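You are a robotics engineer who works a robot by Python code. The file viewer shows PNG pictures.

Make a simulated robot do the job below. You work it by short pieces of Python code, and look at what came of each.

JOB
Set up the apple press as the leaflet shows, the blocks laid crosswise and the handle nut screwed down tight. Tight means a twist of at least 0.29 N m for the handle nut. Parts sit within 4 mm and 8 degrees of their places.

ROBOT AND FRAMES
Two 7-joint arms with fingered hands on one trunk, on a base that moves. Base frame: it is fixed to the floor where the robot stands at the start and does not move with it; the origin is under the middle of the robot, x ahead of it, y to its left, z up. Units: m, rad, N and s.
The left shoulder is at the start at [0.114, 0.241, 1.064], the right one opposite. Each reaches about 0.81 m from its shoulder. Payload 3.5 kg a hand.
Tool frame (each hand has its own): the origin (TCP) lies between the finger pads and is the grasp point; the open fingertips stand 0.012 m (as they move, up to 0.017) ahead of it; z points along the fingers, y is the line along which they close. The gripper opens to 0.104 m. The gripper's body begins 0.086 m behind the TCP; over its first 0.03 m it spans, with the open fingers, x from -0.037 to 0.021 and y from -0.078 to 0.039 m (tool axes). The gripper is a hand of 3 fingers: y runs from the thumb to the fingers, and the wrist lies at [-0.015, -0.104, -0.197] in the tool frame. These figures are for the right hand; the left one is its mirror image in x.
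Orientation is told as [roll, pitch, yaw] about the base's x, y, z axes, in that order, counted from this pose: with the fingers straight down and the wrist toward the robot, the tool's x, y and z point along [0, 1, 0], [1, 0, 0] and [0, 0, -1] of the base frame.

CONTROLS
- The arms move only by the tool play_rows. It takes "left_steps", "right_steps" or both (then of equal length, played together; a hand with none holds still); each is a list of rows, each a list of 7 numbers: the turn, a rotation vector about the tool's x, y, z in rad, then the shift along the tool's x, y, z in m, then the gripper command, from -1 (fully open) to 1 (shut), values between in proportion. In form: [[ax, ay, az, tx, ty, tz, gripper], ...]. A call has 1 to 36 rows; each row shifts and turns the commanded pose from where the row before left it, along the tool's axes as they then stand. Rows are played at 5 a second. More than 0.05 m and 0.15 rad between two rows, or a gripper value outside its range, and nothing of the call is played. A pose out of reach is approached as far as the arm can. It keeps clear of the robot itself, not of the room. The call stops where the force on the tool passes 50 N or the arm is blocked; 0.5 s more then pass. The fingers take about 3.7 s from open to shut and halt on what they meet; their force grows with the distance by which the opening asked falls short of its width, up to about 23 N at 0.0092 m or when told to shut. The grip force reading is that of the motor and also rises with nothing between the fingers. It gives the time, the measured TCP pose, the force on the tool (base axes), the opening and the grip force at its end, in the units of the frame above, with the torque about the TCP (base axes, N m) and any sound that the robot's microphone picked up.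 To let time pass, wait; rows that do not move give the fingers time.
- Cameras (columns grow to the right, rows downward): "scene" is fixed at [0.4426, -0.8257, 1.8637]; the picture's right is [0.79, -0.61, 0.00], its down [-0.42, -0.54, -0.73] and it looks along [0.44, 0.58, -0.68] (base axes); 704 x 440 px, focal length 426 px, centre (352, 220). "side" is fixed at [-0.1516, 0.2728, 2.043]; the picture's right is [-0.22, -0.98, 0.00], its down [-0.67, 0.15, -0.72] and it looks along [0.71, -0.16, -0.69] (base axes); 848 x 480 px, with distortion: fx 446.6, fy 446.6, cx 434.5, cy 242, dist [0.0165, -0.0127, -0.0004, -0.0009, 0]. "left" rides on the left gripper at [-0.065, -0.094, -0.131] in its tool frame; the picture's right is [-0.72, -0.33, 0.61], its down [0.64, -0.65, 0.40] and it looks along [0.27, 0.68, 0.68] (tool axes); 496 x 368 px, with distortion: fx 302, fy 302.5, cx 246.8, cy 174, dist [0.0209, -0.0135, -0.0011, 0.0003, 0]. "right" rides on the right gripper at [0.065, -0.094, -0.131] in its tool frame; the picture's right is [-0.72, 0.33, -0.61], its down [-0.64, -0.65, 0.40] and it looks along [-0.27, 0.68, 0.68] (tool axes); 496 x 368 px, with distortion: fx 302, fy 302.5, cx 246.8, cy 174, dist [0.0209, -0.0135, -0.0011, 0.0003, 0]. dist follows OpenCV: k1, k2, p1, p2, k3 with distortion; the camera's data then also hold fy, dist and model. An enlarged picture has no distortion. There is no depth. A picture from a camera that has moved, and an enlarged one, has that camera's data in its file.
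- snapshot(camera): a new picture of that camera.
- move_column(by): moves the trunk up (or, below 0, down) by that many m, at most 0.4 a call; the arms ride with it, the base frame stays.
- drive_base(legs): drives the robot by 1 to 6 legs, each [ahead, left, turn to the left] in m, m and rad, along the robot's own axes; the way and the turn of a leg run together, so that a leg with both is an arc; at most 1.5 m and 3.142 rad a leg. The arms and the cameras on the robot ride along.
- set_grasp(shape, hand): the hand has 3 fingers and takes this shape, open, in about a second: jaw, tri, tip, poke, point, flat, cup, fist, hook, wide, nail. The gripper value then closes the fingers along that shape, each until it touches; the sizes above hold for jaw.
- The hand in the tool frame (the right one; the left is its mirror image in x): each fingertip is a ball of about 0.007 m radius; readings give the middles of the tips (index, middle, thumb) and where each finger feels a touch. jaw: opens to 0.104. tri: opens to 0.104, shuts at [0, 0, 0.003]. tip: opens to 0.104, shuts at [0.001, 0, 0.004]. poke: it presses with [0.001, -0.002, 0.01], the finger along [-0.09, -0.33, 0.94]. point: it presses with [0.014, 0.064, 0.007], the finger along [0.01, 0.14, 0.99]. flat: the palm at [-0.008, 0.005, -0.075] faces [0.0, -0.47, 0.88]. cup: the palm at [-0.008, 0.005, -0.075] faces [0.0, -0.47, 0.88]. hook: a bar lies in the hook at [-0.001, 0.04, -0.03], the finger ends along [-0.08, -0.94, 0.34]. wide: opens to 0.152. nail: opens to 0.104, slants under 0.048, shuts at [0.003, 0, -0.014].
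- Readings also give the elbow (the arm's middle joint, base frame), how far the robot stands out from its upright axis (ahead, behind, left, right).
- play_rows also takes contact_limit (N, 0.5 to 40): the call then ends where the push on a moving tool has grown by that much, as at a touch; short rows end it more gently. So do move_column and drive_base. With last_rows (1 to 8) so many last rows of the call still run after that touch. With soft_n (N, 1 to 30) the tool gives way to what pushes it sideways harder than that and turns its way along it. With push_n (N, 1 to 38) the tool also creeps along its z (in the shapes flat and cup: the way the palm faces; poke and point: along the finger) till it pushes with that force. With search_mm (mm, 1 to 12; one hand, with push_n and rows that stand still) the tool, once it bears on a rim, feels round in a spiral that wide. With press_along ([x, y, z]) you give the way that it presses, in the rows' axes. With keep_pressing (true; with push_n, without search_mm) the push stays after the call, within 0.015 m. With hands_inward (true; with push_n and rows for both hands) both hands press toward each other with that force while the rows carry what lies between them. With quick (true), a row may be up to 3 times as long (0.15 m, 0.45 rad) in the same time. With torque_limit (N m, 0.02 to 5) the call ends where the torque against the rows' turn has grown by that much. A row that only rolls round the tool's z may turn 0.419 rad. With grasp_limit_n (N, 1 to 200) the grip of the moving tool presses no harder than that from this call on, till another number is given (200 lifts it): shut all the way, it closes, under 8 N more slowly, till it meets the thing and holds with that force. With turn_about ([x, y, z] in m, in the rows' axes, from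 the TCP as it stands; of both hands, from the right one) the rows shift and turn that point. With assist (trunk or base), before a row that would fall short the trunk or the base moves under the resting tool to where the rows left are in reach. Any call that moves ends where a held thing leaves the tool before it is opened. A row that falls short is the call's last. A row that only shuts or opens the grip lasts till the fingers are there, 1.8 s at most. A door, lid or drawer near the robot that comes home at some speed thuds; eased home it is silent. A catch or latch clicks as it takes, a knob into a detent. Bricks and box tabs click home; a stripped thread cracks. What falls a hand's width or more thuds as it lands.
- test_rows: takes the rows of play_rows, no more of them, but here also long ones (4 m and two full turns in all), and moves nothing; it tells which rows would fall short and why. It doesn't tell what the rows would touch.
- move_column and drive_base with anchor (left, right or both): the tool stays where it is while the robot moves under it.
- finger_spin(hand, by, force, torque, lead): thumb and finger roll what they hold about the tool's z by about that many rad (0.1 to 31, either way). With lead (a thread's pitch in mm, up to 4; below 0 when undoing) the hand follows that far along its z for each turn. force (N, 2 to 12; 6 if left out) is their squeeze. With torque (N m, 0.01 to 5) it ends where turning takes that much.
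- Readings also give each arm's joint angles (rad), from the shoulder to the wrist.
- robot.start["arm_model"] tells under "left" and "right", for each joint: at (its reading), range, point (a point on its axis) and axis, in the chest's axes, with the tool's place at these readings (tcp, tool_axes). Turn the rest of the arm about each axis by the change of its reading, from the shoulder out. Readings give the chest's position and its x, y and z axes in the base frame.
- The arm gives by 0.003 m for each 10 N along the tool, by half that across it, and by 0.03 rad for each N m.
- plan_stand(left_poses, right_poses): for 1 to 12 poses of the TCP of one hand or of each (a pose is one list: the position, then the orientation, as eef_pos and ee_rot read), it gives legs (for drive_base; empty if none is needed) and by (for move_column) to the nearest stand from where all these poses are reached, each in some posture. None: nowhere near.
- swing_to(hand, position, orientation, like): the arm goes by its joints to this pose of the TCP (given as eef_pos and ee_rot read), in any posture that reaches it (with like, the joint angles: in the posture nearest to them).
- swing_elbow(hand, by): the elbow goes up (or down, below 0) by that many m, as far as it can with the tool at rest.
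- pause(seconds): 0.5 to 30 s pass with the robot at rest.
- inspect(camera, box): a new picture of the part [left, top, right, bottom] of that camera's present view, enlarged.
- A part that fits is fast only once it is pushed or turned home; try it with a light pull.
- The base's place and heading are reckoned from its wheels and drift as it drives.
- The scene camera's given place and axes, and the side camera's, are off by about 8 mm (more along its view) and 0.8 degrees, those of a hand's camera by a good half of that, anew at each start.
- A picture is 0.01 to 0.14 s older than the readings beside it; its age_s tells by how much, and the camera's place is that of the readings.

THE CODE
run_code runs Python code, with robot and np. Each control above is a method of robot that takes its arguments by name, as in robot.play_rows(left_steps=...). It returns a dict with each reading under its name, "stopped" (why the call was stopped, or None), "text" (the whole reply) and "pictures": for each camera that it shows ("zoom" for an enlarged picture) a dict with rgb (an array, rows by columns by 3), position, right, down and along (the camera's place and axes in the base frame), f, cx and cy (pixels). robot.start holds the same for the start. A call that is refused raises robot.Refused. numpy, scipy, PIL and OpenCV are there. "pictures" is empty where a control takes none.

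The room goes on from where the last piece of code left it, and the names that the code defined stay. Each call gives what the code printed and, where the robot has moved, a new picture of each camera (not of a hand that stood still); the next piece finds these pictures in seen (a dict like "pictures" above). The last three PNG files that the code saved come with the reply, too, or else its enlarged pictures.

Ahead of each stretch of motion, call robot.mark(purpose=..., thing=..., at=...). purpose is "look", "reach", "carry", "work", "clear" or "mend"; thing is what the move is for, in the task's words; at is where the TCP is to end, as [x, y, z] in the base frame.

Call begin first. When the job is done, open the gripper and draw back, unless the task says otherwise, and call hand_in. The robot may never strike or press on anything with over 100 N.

Request:
begin()

```text
The code runs in /workdir/runs/start0.
t: 0.0
left_eef_pos: [0.4688, 0.2233, 1.0768]
left_ee_rot: [0.0, -0.002, 0.0]
left_contact_force: [-0.4, 0.2, 0.3]
left_ft_torque: [0.0, 0.0, 0.01]
left_grip_width: 0.1039
left_gripper_force: 0.1
left_shape: jaw
left_fingertips: [[-0.0058, 0.0579, 0.0033], [0.0105, 0.0589, 0.0038], [0.0, -0.0592, 0.0021]]
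left_joint angles: [1.916, 0.857, -0.822, 2.152, 1.414, -2.011, 1.122]
left_elbow: [0.3275, 0.4563, 1.1012]
right_eef_pos: [0.4467, -0.2141, 1.0417]
right_ee_rot: [0.0, 0.001, 0.0]
right_contact_force: [-0.3, -0.3, 0.4]
right_ft_torque: [0.02, -0.04, 0.02]
right_grip_width: 0.1037
right_gripper_force: 0.0
right_shape: jaw
right_fingertips: [[0.0056, 0.0583, 0.0032], [-0.0117, 0.0598, 0.0043], [-0.0002, -0.0594, 0.0014]]
right_joint angles: [1.824, 0.878, -0.794, 2.307, 1.414, -2.011, 1.234]
right_elbow: [0.3216, -0.4598, 1.079]
trunk travel left (down, up): [-0.164, 0.59]
robot x, y, heading: [-0.0003, -0.0005, -0.001]
stands out: [0.545, 0.24, 0.528, 0.533]
chest position: [0.0942, 0.0007, 1.0704]
chest axes: [[0.9651, 0.0, -0.2619], [0.0, 1.0, 0.0], [0.2619, 0.0, 0.9651]]
at 0 s; pictures: scene, right, left, side
```

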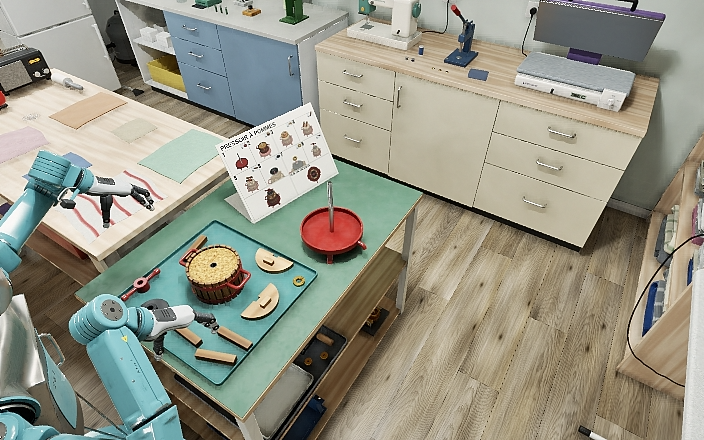

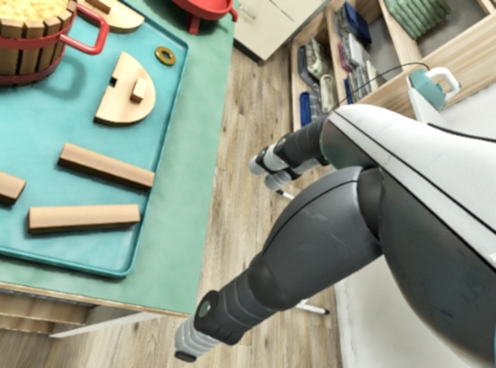

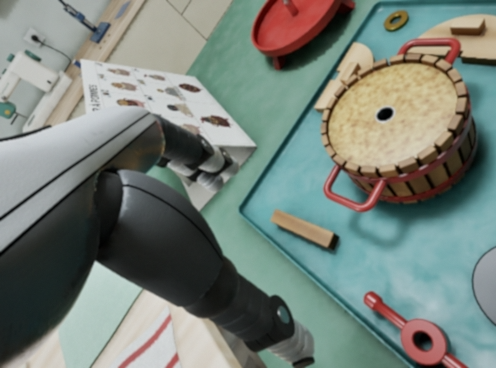

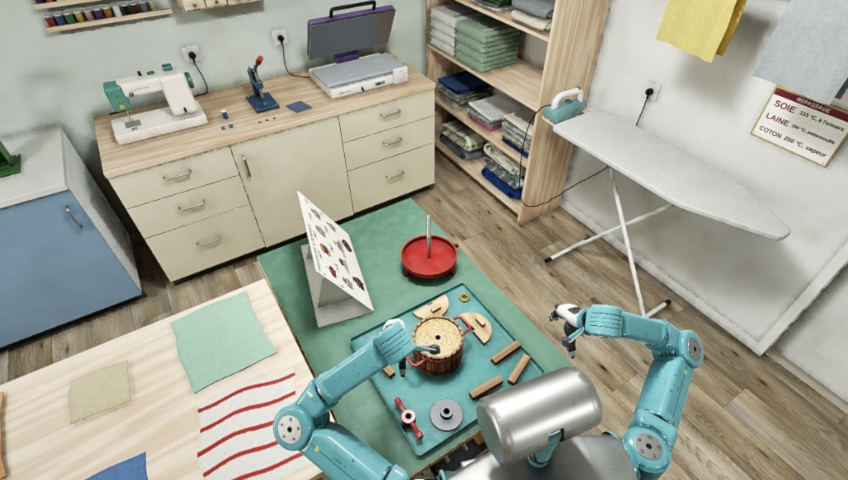

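```python
from PIL import Image
def save(p,name): Image.fromarray(np.asarray(p['rgb']).astype(np.uint8)).save(name)
def insp(cam,box,name=None):
    r=robot.inspect(camera=cam,box=box); p=r['pictures']['zoom']
    if name: save(p,name)
    return p
a=insp('scene',[210,95,345,230],'a.png')
print(a['rgb'].shape,{k:v for k,v in a.items() if k!='rgb'})
b=insp('scene',[110,200,330,400],'b.png')
c=insp('side',[340,270,550,470],'c.png')
print(robot.start.keys()); print(robot.start['arm_model'])
```

```text
(440, 704, 3) {'position': array([ 0.4426, -0.8257,  1.8637]), 'right': array([ 0.7927, -0.6096,  0.    ]), 'down': array([-0.4171, -0.5424, -0.7292]), 'along': array([ 0.4445,  0.5781, -0.6843]), 'f': 1387.5, 'cx': 594.8, 'cy': 407.4, 'age_s': 0.089}
dict_keys(['stopped', 'text', 't', 'left_eef_pos', 'left_ee_rot', 'left_contact_force', 'left_ft_torque', 'left_grip_width', 'left_gripper_force', 'left_shape', 'left_fingertips', 'left_joint angles', 'left_elbow', 'right_eef_pos', 'right_ee_rot', 'right_contact_force', 'right_ft_torque', 'right_grip_width', 'right_gripper_force', 'right_shape', 'right_fingertips', 'right_joint angles', 'right_elbow', 'trunk travel left (down, up)', 'robot x, y, heading', 'stands out', 'chest position', 'chest axes', 'pictures', 'arm_model'])
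{'left': {'at': [1.91602, 0.85661, -0.82257, 2.15182, 1.41424, -2.0101, 1.12294], 'range': [[-1.15192, 2.96706], [-0.40143, 2.56563], [-2.56563, 2.56563], [0.03491, 2.51327], [-2.86234, 2.86234], [-2.00713, 2.00713], [-3.00197, 3.00197]], 'point': [[0.02, 0.1735, 0.0], [0.02, 0.2405, 0.0], [0.0758, 0.3089, 0.0201], [0.2142, 0.4546, 0.0906], [0.2252, 0.3925, 0.1598], [0.2071, 0.238, 0.2677], [0.2506, 0.2381, 0.234]], 'axis': [[0.0, -1.0, 0.0], [-0.3384, 0.0, 0.941], [-0.6163, -0.7557, -0.2216], [0.7318, -0.4456, -0.5157], [0.0952, 0.816, -0.5701], [-0.5525, -0.4331, -0.7122], [-0.79, -0.0006, 0.6132]], 'slides': [False, False, False, False, False, False, False], 'tcp': [0.3596, 0.2231, 0.1047], 'tool_axes': [[-0.0005, 1.0, 0.0003], [0.9651, 0.0004, 0.2619], [0.2619, 0.0004, -0.9651]]}, 'right': {'at': [1.82352, 0.8772, -0.7936, 2.30767, 1.41319, -2.0101, 1.23395], 'range': [[-1.15192, 2.96706], [-0.40143, 2.56563], [-2.56563, 2.56563], [0.03491, 2.51327], [-2.86234, 2.86234], [-2.00713, 2.00713], [-3.00197, 3.00197]], 'point': [[0.02, -0.1735, 0.0], [0.02, -0.2405, 0.0], [0.076, -0.3101, 0.0145], [0.2169, -0.4593, 0.0717], [0.2233, -0.3908, 0.1351], [0.1944, -0.2291, 0.2291], [0.2379, -0.2291, 0.1954]], 'axis': [[0.0, -1.0, 0.0], [0.25, 0.0, -0.9682], [0.6191, -0.7689, 0.1598], [-0.7003, -0.4483, 0.5555], [-0.1527, 0.8543, 0.4969], [0.5787, -0.3303, 0.7457], [0.79, 0.0001, -0.6131]], 'slides': [False, False, False, False, False, False, False], 'tcp': [0.3469, -0.214, 0.0661], 'tool_axes': [[-0.0002, 1.0, -0.0002], [0.9651, 0.0003, 0.262], [0.262, -0.0001, -0.9651]]}}
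at 0 s; pictures: a.png, b.png, c.png
```

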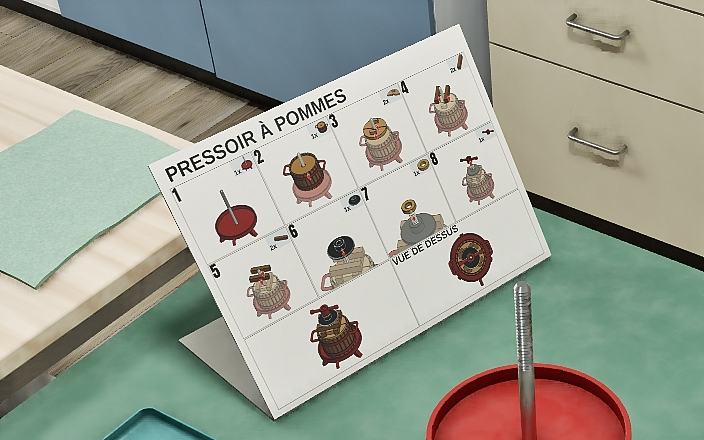

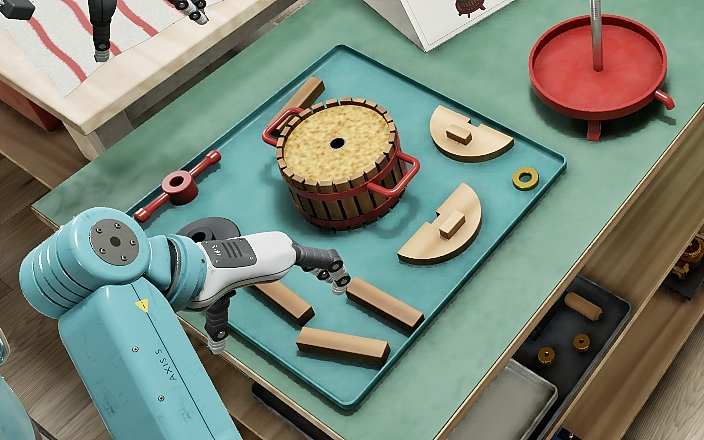

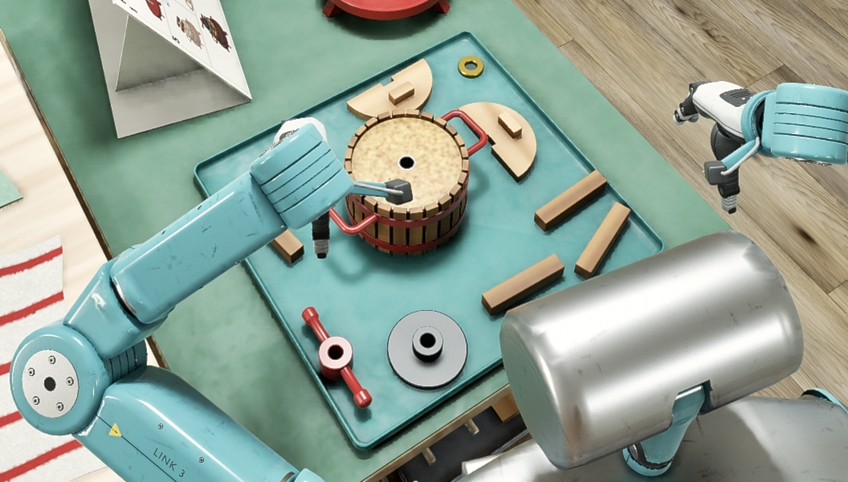

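```python
a=insp('scene',[215,135,280,180],'a.png')
b=insp('scene',[270,105,335,165],'b.png')
c=insp('scene',[228,155,310,210],'c.png')
print(a['f'],b['f'],c['f'])
```

```text
4162.5 3121.9 3405.7
at 0 s; pictures: a.png, b.png, c.png
```

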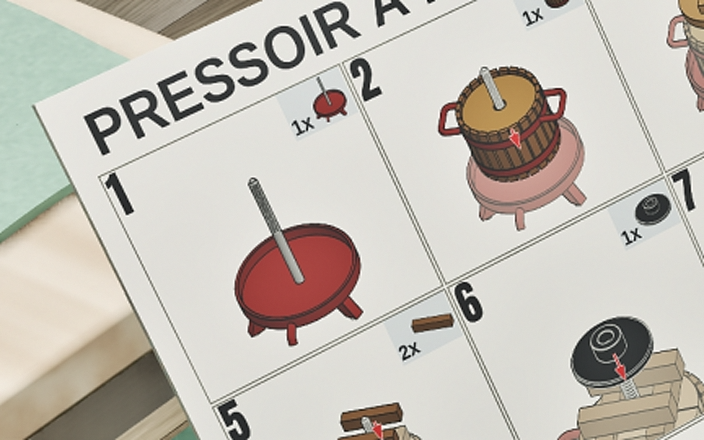

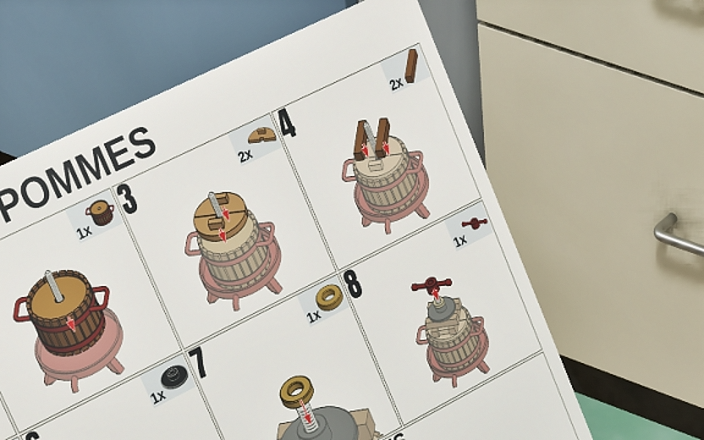

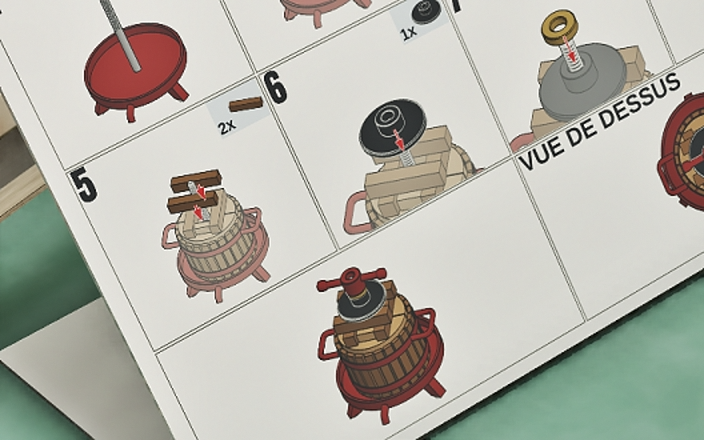

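```python
import cv2
a=insp('scene',[298,160,330,188],'a.png')
b=insp('scene',[276,116,320,150],'b.png')
c=insp('scene',[240,172,290,212],'c.png')
print(a['f'],b['f'],c['f'])
```

```text
6689.8 5509.3 4682.9
at 0 s; pictures: a.png, b.png, c.png
```

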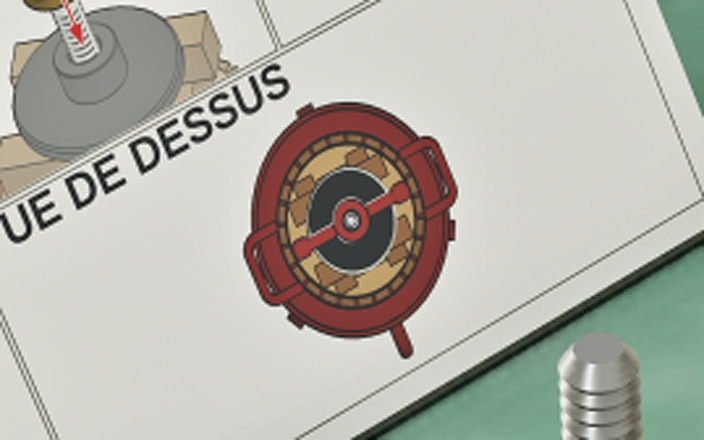

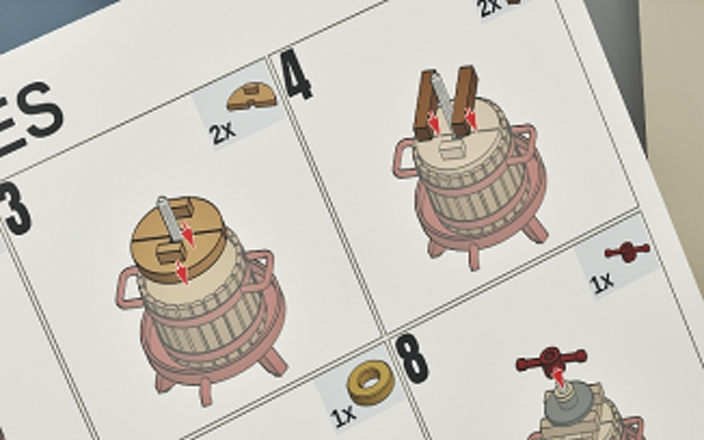

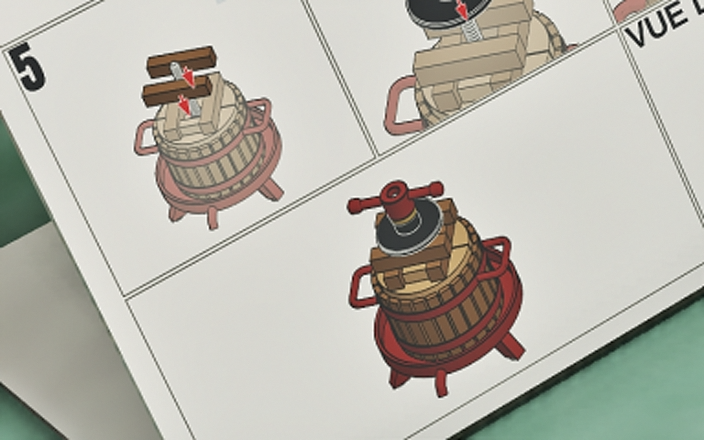

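```python
def ray(p,uv):
    u,v=uv
    if 'dist' in p and p.get('dist') is not None:
        K=np.array([[p['f'],0,p['cx']],[0,p.get('fy',p['f']),p['cy']],[0,0,1]])
        x,y=cv2.undistortPoints(np.array([[[u,v]]],float),K,np.array(p['dist'],float))[0,0]
    else:
        x=(u-p['cx'])/p['f']; y=(v-p['cy'])/p.get('fy',p['f'])
    d=np.array(p['along'])+x*np.array(p['right'])+y*np.array(p['down'])
    return np.array(p['position'],float), d/np.linalg.norm(d)
def proj(p,X):
    X=np.asarray(X,float); d=X-np.array(p['position'])
    M=np.array([p['right'],p['down'],p['along']]).T
    c=d@np.linalg.inv(M).T
    x=c[...,0]/c[...,2]; y=c[...,1]/c[...,2]
    if 'dist' in p and p.get('dist') is not None:
        k1,k2,p1,p2,k3=p['dist']; r2=x*x+y*y; s=1+k1*r2+k2*r2**2+k3*r2**3
        x,y=x*s+2*p1*x*y+p2*(r2+2*x*x), y*s+p1*(r2+2*y*y)+2*p2*x*y
    return np.stack([p['cx']+p['f']*x,p['cy']+p.get('fy',p['f'])*y],-1)
def onz(p,uv,z):
    o,d=ray(p,uv); return o+d*(z-o[2])/d[2]
def tri(obs):
    A=np.zeros((3,3));b=np.zeros(3)
    for p,uv in obs:
        o,d=ray(p,uv);M=np.eye(3)-np.outer(d,d);A+=M;b+=M@o
    X=np.linalg.solve(A,b)
    return X,[float(np.linalg.norm(np.cross(X-ray(p,uv)[0],ray(p,uv)[1]))) for p,uv in obs]
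np.set_printoptions(precision=4,suppress=True,linewidth=160)
L0=insp('scene',[210,95,345,230])
cs=[(148.5,166),(458,24),(551,257),(274,419)]
ds=[ray(L0,c)[1] for c in cs]
# parallelogram: t0 d0 + t2 d2 = t1 d1 + t3 d3
t=np.linalg.solve(np.array([ds[1],-ds[2],ds[3]]).T,ds[0])
P=[ds[0],ds[1]*t[0],ds[2]*t[1],ds[3]*t[2]]
ex=P[1]-P[0];ey=P[3]-P[0]
print(np.linalg.norm(ex),np.linalg.norm(ey),ex@ey/np.linalg.norm(ex)/np.linalg.norm(ey))
S0=robot.start['pictures']
def rect(u0,v0,u1,v1,W,name):
    H=int(W*(v1-v0)*np.linalg.norm(ey)/((u1-u0)*np.linalg.norm(ex)))
    U,V=np.meshgrid(np.linspace(u0,u1,W),np.linspace(v0,v1,H))
    X=L0['position']+P[0]+U[...,None]*ex+V[...,None]*ey
    q=proj(S0['scene'],X).reshape(-1,2)
    z=insp('scene',[int(q[:,0].min())-1,int(q[:,1].min())-1,int(q[:,0].max())+2,int(q[:,1].max())+2])
    m=proj(z,X).astype(np.float32)
    im=cv2.remap(np.asarray(z['rgb']).astype(np.uint8),m[...,0],m[...,1],cv2.INTER_CUBIC)
    Image.fromarray(im).save(name); return im
top=rect(0.6,0.68,0.87,0.98,900,'a.png')
rect(0.12,0.68,0.39,0.98,900,'b.png')
rect(0.5,0.1,0.98,0.42,1200,'c.png');
```

```text
0.2688298731753099 0.19715238765332263 -0.005912390377407868
at 0 s; pictures: a.png, b.png, c.png
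```

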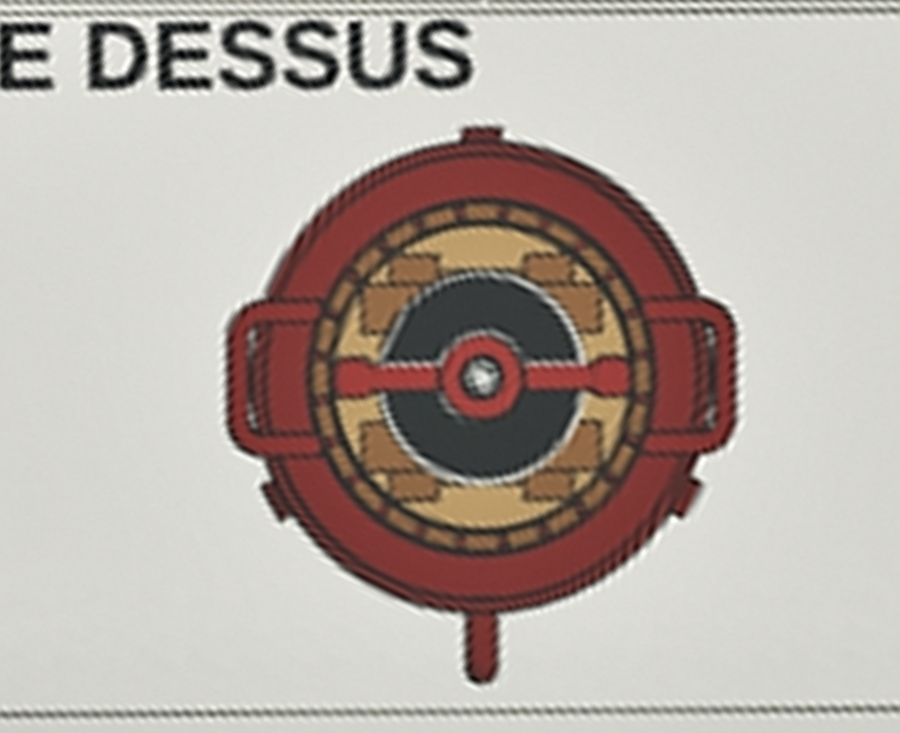

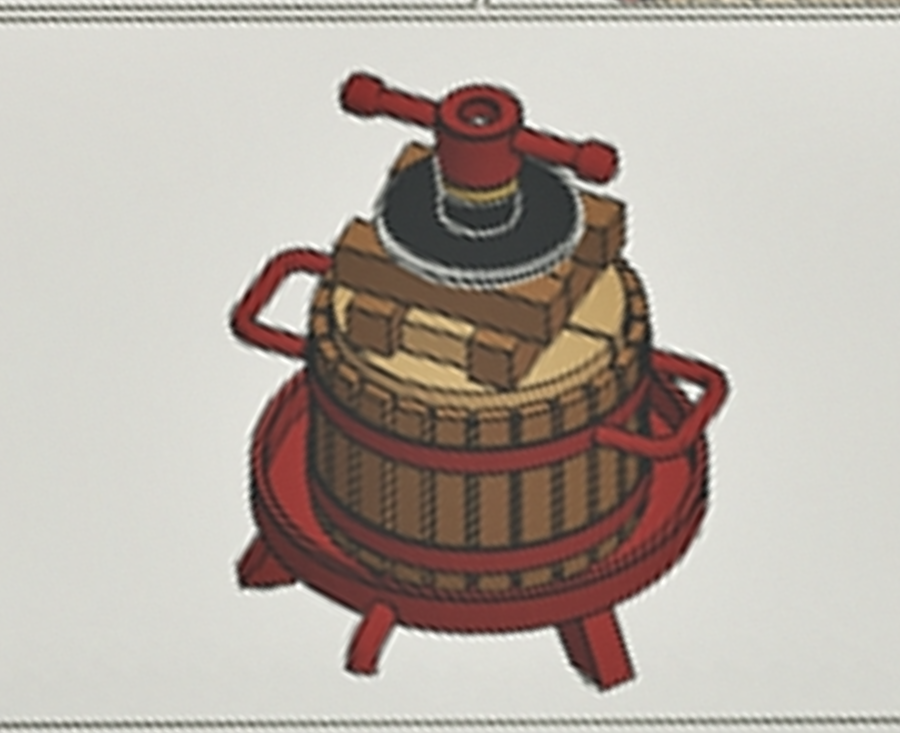

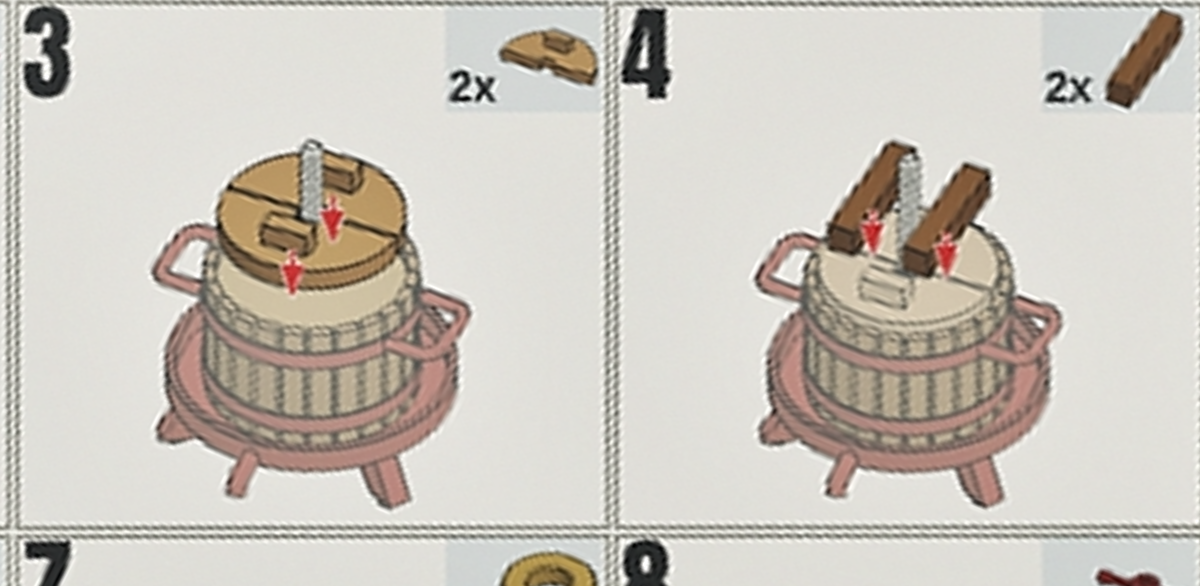

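```python
Z={}
Z['sc_base']=insp('scene',[262,175,406,270],'a.png')
Z['sd_base']=insp('side',[360,208,501,290],'b.png')
Z['l_base']=insp('left',[230,0,400,110],'c.png')
for k in Z: print(k,Z[k]['rgb'].shape,Z[k]['f'])
print(S0['left'].keys())
```

```text
sc_base (440, 704, 3) 1971.7
sd_base (482, 848, 3) 2625.3
l_base (369, 496, 3) 886.0
dict_keys(['position', 'right', 'down', 'along', 'f', 'cx', 'cy', 'fy', 'dist', 'model', 'age_s', 'rgb'])
at 0 s; pictures: a.png, b.png, c.png
```

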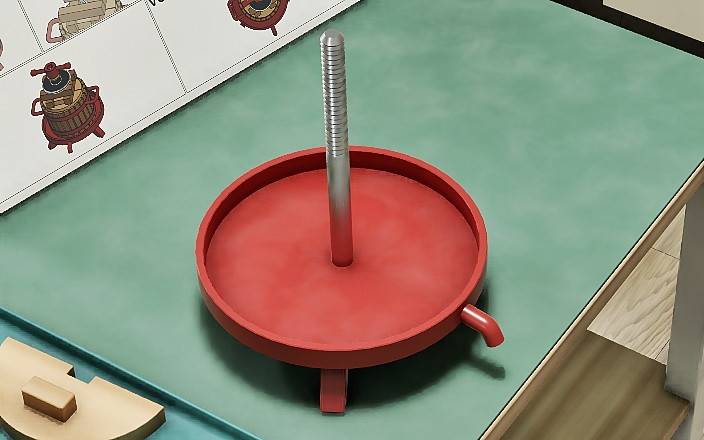

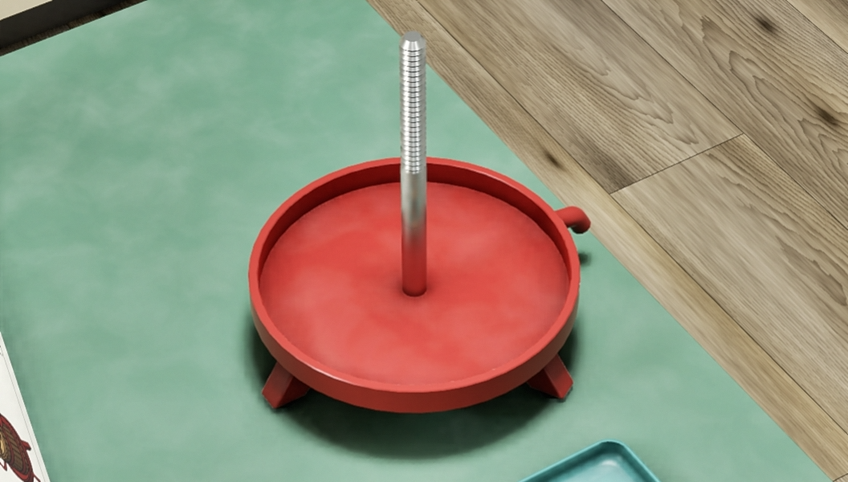

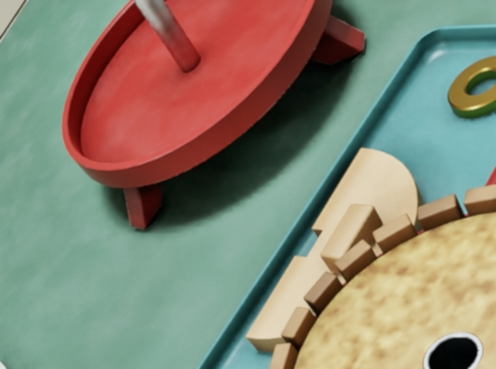

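```python
Z['sc_bas']=insp('scene',[155,232,275,310],'a.png')
Z['sd_bas']=insp('side',[370,288,530,380],'b.png')
Z['l_bas']=insp('left',[260,0,496,230],'c.png')
```

```text
at 0 s; pictures: a.png, b.png, c.png
```

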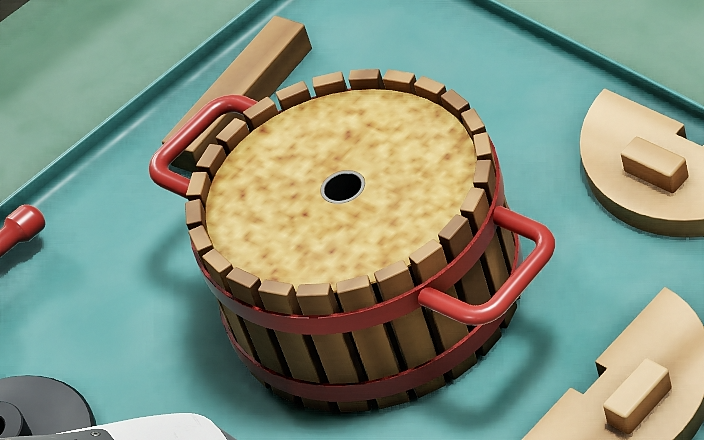

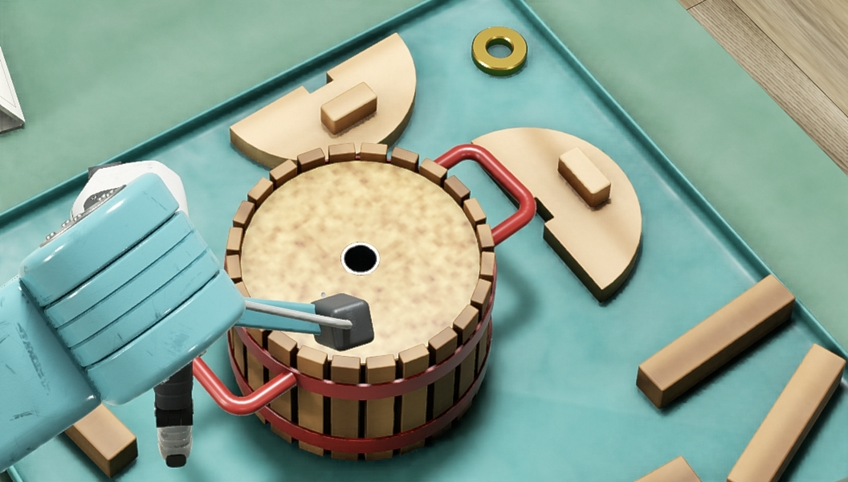

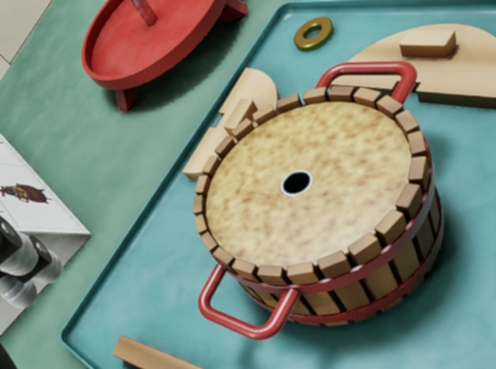

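```python
Z['sc_half']=insp('scene',[210,243,335,323],'a.png')
Z['sd_blk']=insp('side',[380,330,560,445],'b.png')
Z['r_all']=insp('right',[0,0,250,290],'c.png')
```

```text
at 0 s; pictures: a.png, b.png, c.png
```

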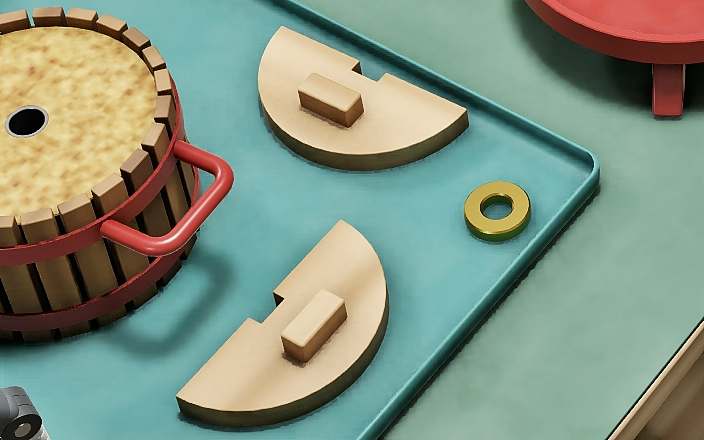

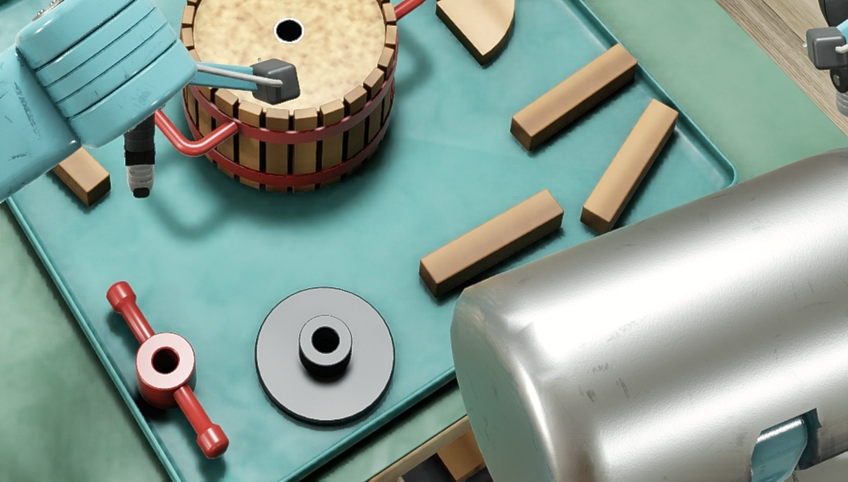

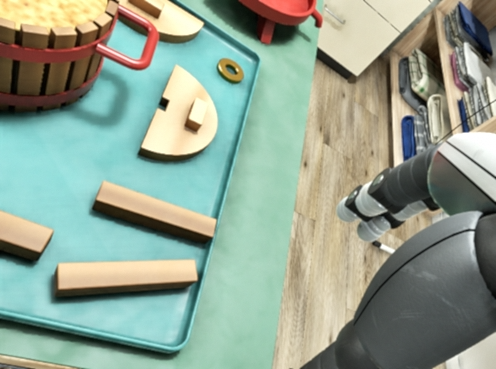

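```python
pts={
'rodtop':[('sc_base',(332,34)),('sd_base',(412.5,37))],
'rodbot':[('sc_base',(342.5,259)),('sd_base',(414.5,287)),('l_base',(189,62))],
'hole':[('sc_bas',(343,187)),('sd_bas',(360,258.5)),('l_bas',(296.5,182.5))],
'washer':[('sc_half',(497,206)),('sd_bas',(499.5,48)),('l_bas',(314,32)),('r_all',(230.5,69))],
'spout':[('sc_base',(494,340)),('sd_base',(581,227))],
'hA1':[('sc_half',(281,26)),('sd_bas',(230,127))],
'hA2':[('sc_half',(467,109)),('sd_bas',(397,32)),('l_base',(362,148))],
'hB1':[('sc_half',(341,220)),('r_all',(176.5,65))],
'hB2':[('sc_half',(176.5,396)),('sd_bas',(601.5,289)),('r_all',(140,149))],
'kA':[('sc_half',(330,91)),('sd_bas',(349,103))],
'kB':[('sc_half',(314,318)),('sd_bas',(584.5,170)),('r_all',(198,111)),('l_bas',(428,38))],
'b1a':[('sd_blk',(512,116)),('r_all',(104,181))],
'b1b':[('sd_blk',(619,43)),('r_all',(216,220))],
'b2a':[('sd_blk',(581,208)),('r_all',(58,264))],
'b2b':[('sd_blk',(654,99)),('r_all',(195,260))],
}
for k,v in pts.items():
    X,e=tri([(Z[a],b) for a,b in v]); print(k,X,np.array(e)*1000)
Z['sc_lh']=insp('scene',[80,165,190,235],'a.png')
Z['sc_rh']=insp('scene',[130,295,240,365],'b.png')
Z['sd_rh']=insp('side',[505,290,645,370],'c.png')
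```

```text
rodtop [1.0143 0.0342 1.0481] [6.0771 6.0771]
rodbot [1.0154 0.0358 0.837 ] [5.669  6.6204 1.2716]
hole [0.6193 0.0911 0.887 ] [6.3918 3.236  3.1682]
washer [ 0.8209 -0.053   0.801 ] [8.1241 3.2998 3.0096 4.1785]
spout [ 1.0594 -0.0877  0.8238] [7.0341 7.0341]
hA1 [0.7897 0.1397 0.8123] [5.5155 5.5155]
hA2 [0.8445 0.0137 0.81  ] [6.5266 4.6716 1.8908]
hB1 [ 0.75   -0.0068  0.8019] [4.0978 4.0978]
hB2 [ 0.6164 -0.0611  0.8058] [7.0791 2.8007 5.341 ]
kA [0.7818 0.0619 0.8267] [6.2284 6.2284]
kB [ 0.6934 -0.074   0.8247] [7.6399 2.2113 3.8046 3.5992]
b1a [ 0.5524 -0.0668  0.8147] [1.3462 1.3462]
b1b [ 0.5974 -0.1676  0.812 ] [1.1524 1.1524]
b2a [ 0.4707 -0.0931  0.8124] [1.6449 1.6449]
b2b [ 0.5445 -0.1761  0.8128] [0.9244 0.9244]
at 0 s; pictures: a.png, b.png, c.png
```

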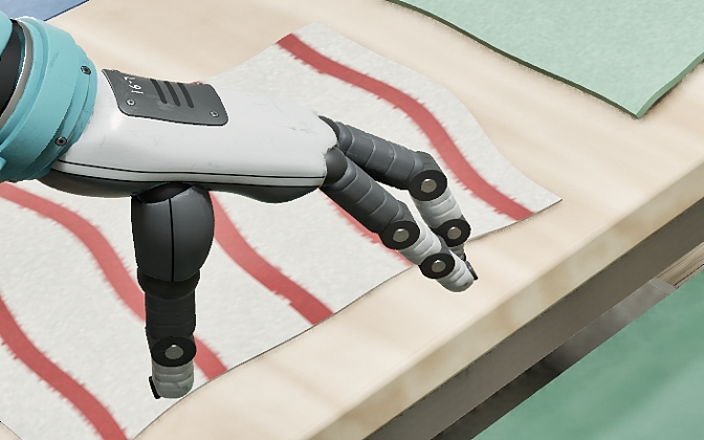

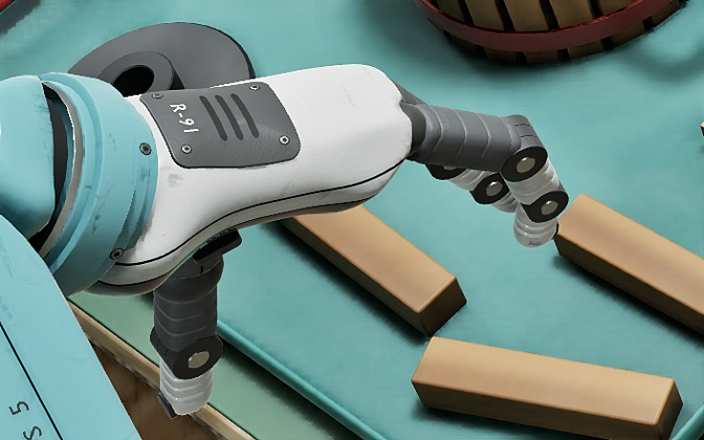

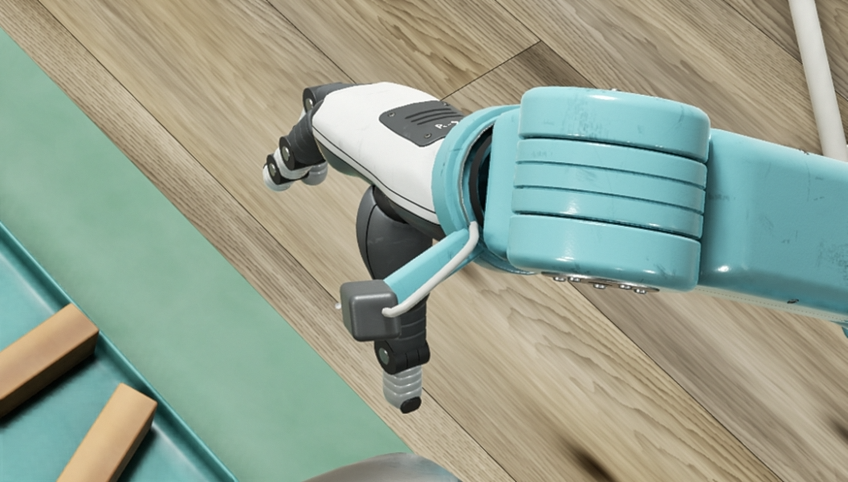

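```python
from scipy.spatial.transform import Rotation as Rot
from scipy.optimize import least_squares
R0=np.array([[0,1,0],[1,0,0],[0,0,-1.]]).T
def RofE(e): return Rot.from_euler('xyz',e).as_matrix()@R0
def EofR(R): return Rot.from_matrix(R@R0.T).as_euler('xyz')
def pose(r,h): return np.array(r[h+'_eef_pos'],float),RofE(r[h+'_ee_rot'])
def tips(r,h):
    p,R=pose(r,h); return p+np.array(r[h+'_fingertips'])@R.T
def show(p,name,pts=None,lines=None,s=1,box=None):
    im=np.asarray(p['rgb']).astype(np.uint8).copy()
    o=np.zeros(2)
    if box is not None:
        im=im[box[1]:box[3],box[0]:box[2]]; o=np.array(box[:2],float)
    if s!=1: im=cv2.resize(im,None,fx=s,fy=s,interpolation=cv2.INTER_CUBIC)
    im=np.ascontiguousarray(im)
    f=lambda X:((proj(p,X)-o+0.5)*s-0.5)
    if pts is not None:
        for X in pts:
            q=f(X); cv2.drawMarker(im,(int(round(q[0])),int(round(q[1]))),(255,0,255),cv2.MARKER_CROSS,11,1)
    if lines is not None:
        for L in lines:
            q=f(np.array(L)); cv2.polylines(im,[np.round(np.clip(q,-1e4,1e4)*16).astype(np.int32)],False,(0,0,255),1,cv2.LINE_AA,4)
    if name: Image.fromarray(im).save(name)
    return im
st=robot.start
T=np.vstack([tips(st,'left'),tips(st,'right')])
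Z['sd_lh']=insp('side',[340,310,480,390])
def mosaic(ims,name,cols=2):
    h=max(i.shape[0] for i in ims);w=max(i.shape[1] for i in ims)
    rows=(len(ims)+cols-1)//cols
    M=np.zeros((rows*h,cols*w,3),np.uint8)
    for k,i in enumerate(ims): M[(k//cols)*h:(k//cols)*h+i.shape[0],(k%cols)*w:(k%cols)*w+i.shape[1]]=i
    Image.fromarray(M).save(name)
mosaic([show(Z[k],None,T) for k in ['sc_lh','sc_rh','sd_lh','sd_rh']],'a.png')
show(S0['left'],'b.png',T[:3],s=2);show(S0['right'],'c.png',T[3:],s=2);
r=robot.snapshot(camera='left');print(r.keys())
```

```text
dict_keys(['stopped', 'text', 'taken', 'pictures'])
at 0 s; pictures: a.png, b.png, c.png
```

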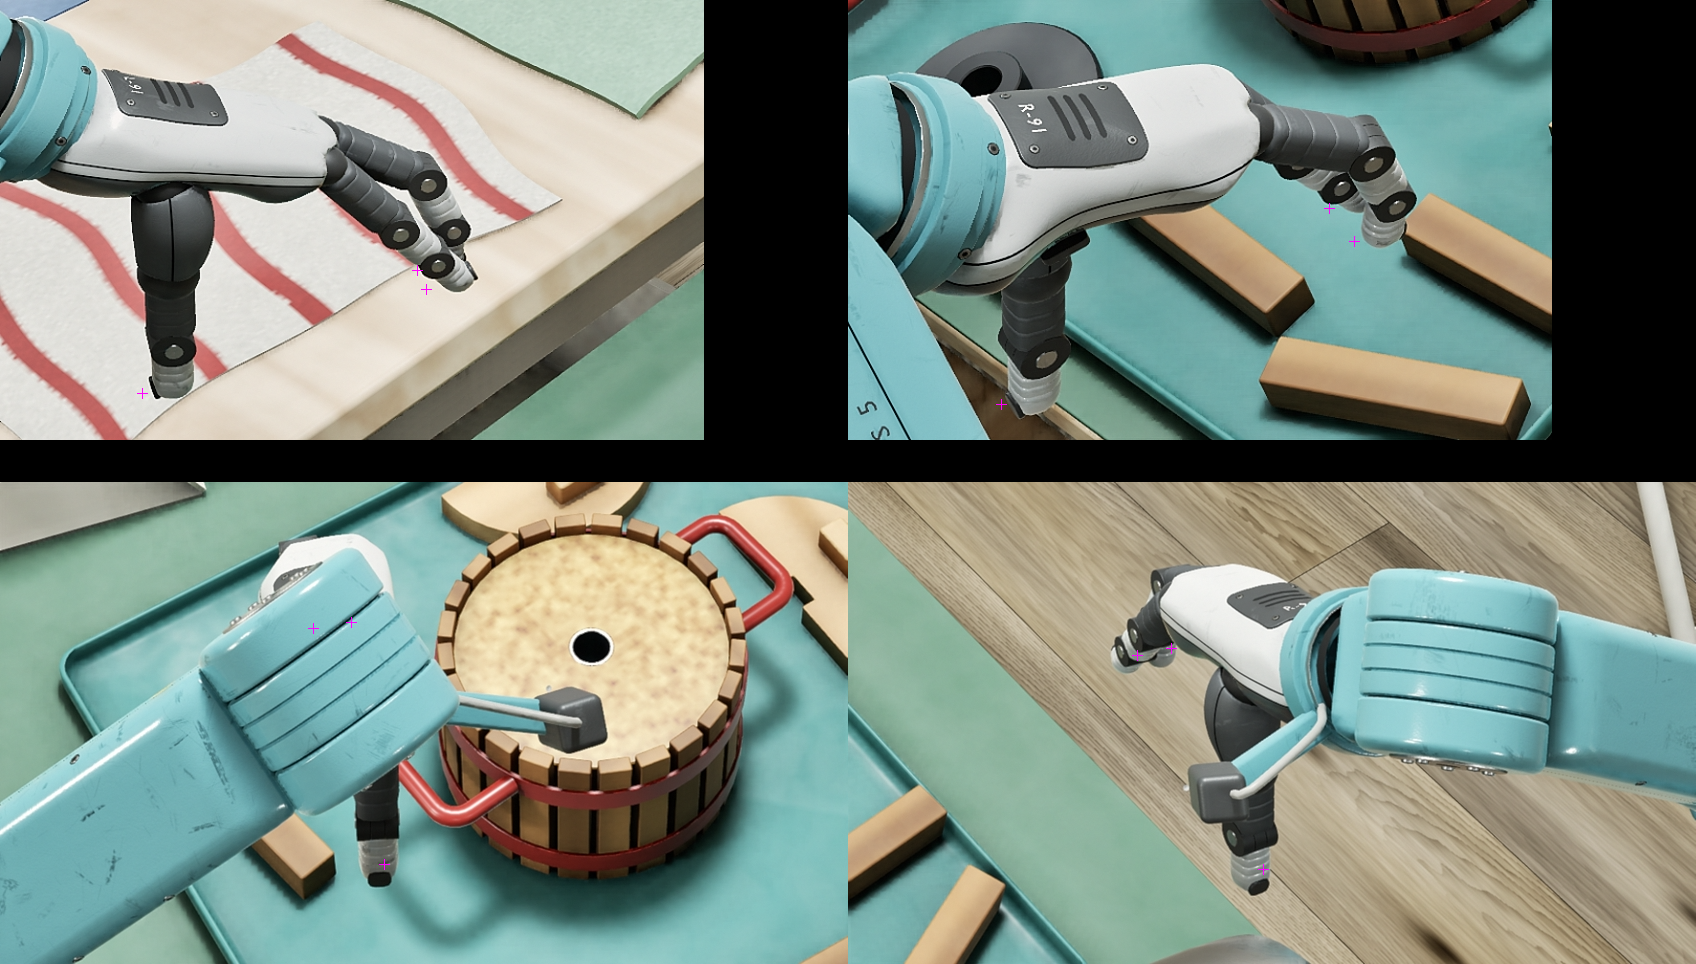

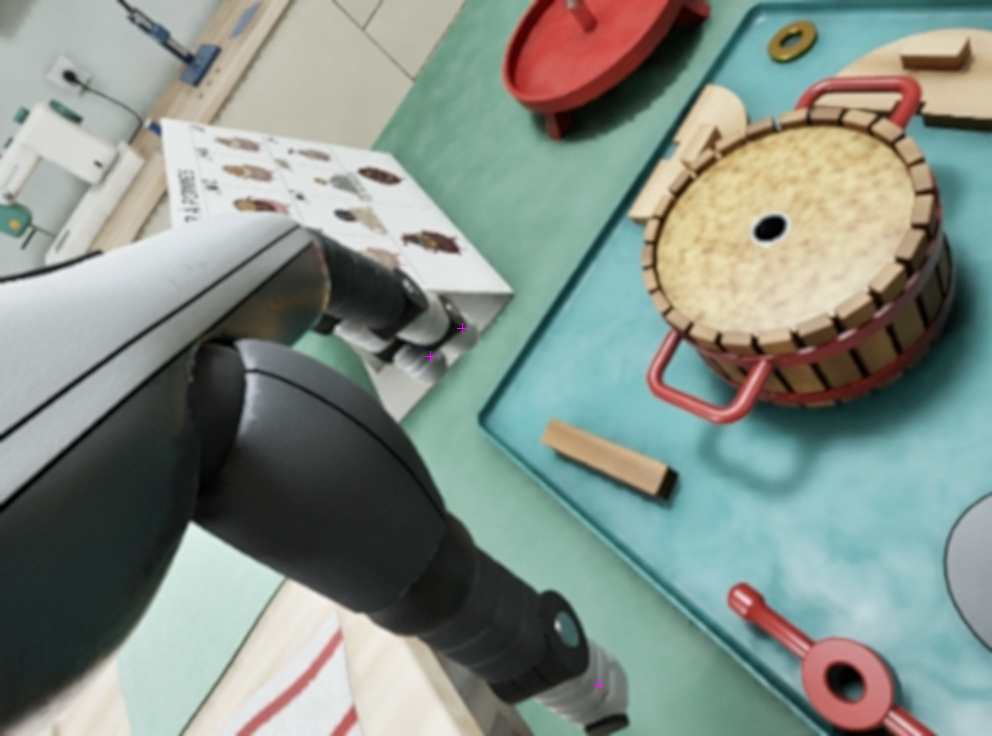

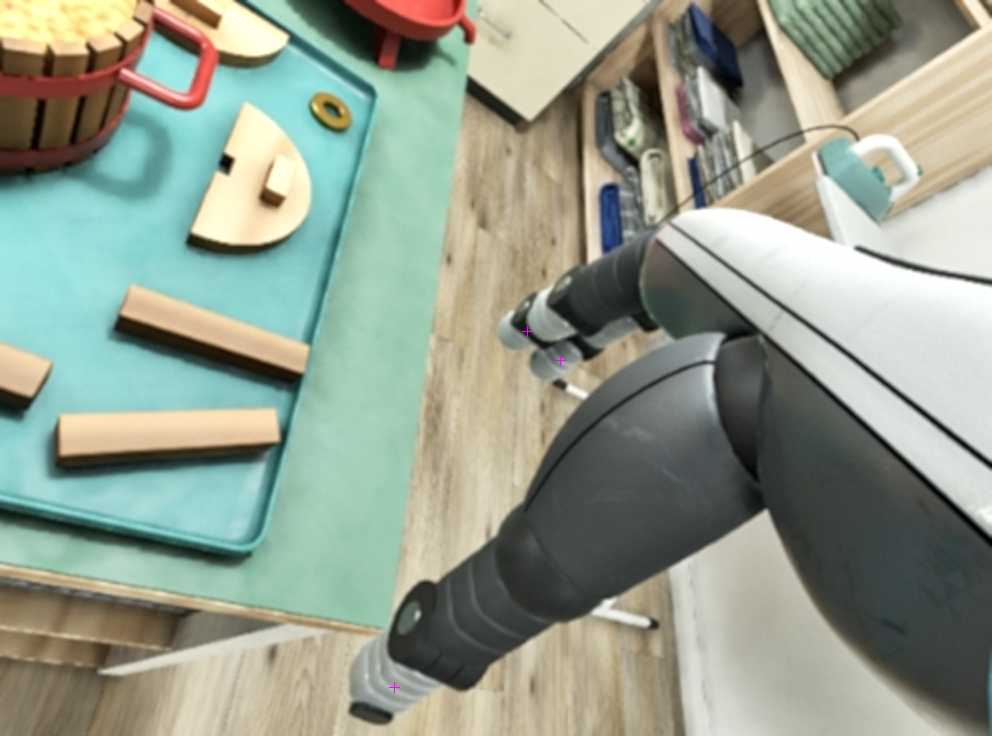

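```python
Z['r1']=insp('right',[85,25,200,130]);Z['r2']=insp('right',[20,135,165,240]);Z['r3']=insp('right',[140,0,250,75]);Z['r4']=insp('right',[20,0,150,75])
Z['l1']=insp('left',[375,0,496,80]);Z['l2']=insp('left',[262,160,395,260]);Z['l3']=insp('left',[355,240,496,368]);Z['l4']=insp('left',[305,35,420,130])
mosaic([show(Z[k],None) for k in ['r1','r2','r3','r4']],'a.png')
mosaic([show(Z[k],None) for k in ['l1','l2','l3','l4']],'b.png')
Z['sc_blk']=insp('scene',[160,305,270,378]);Z['sc_nut']=insp('scene',[90,245,200,318])
mosaic([show(Z[k],None) for k in ['sc_blk','sc_nut']],'c.png',1)
print(Z['r1']['rgb'].shape,Z['l1']['rgb'].shape)
```

```text
(369, 496, 3) (369, 496, 3)
at 0 s; pictures: a.png, b.png, c.png
```

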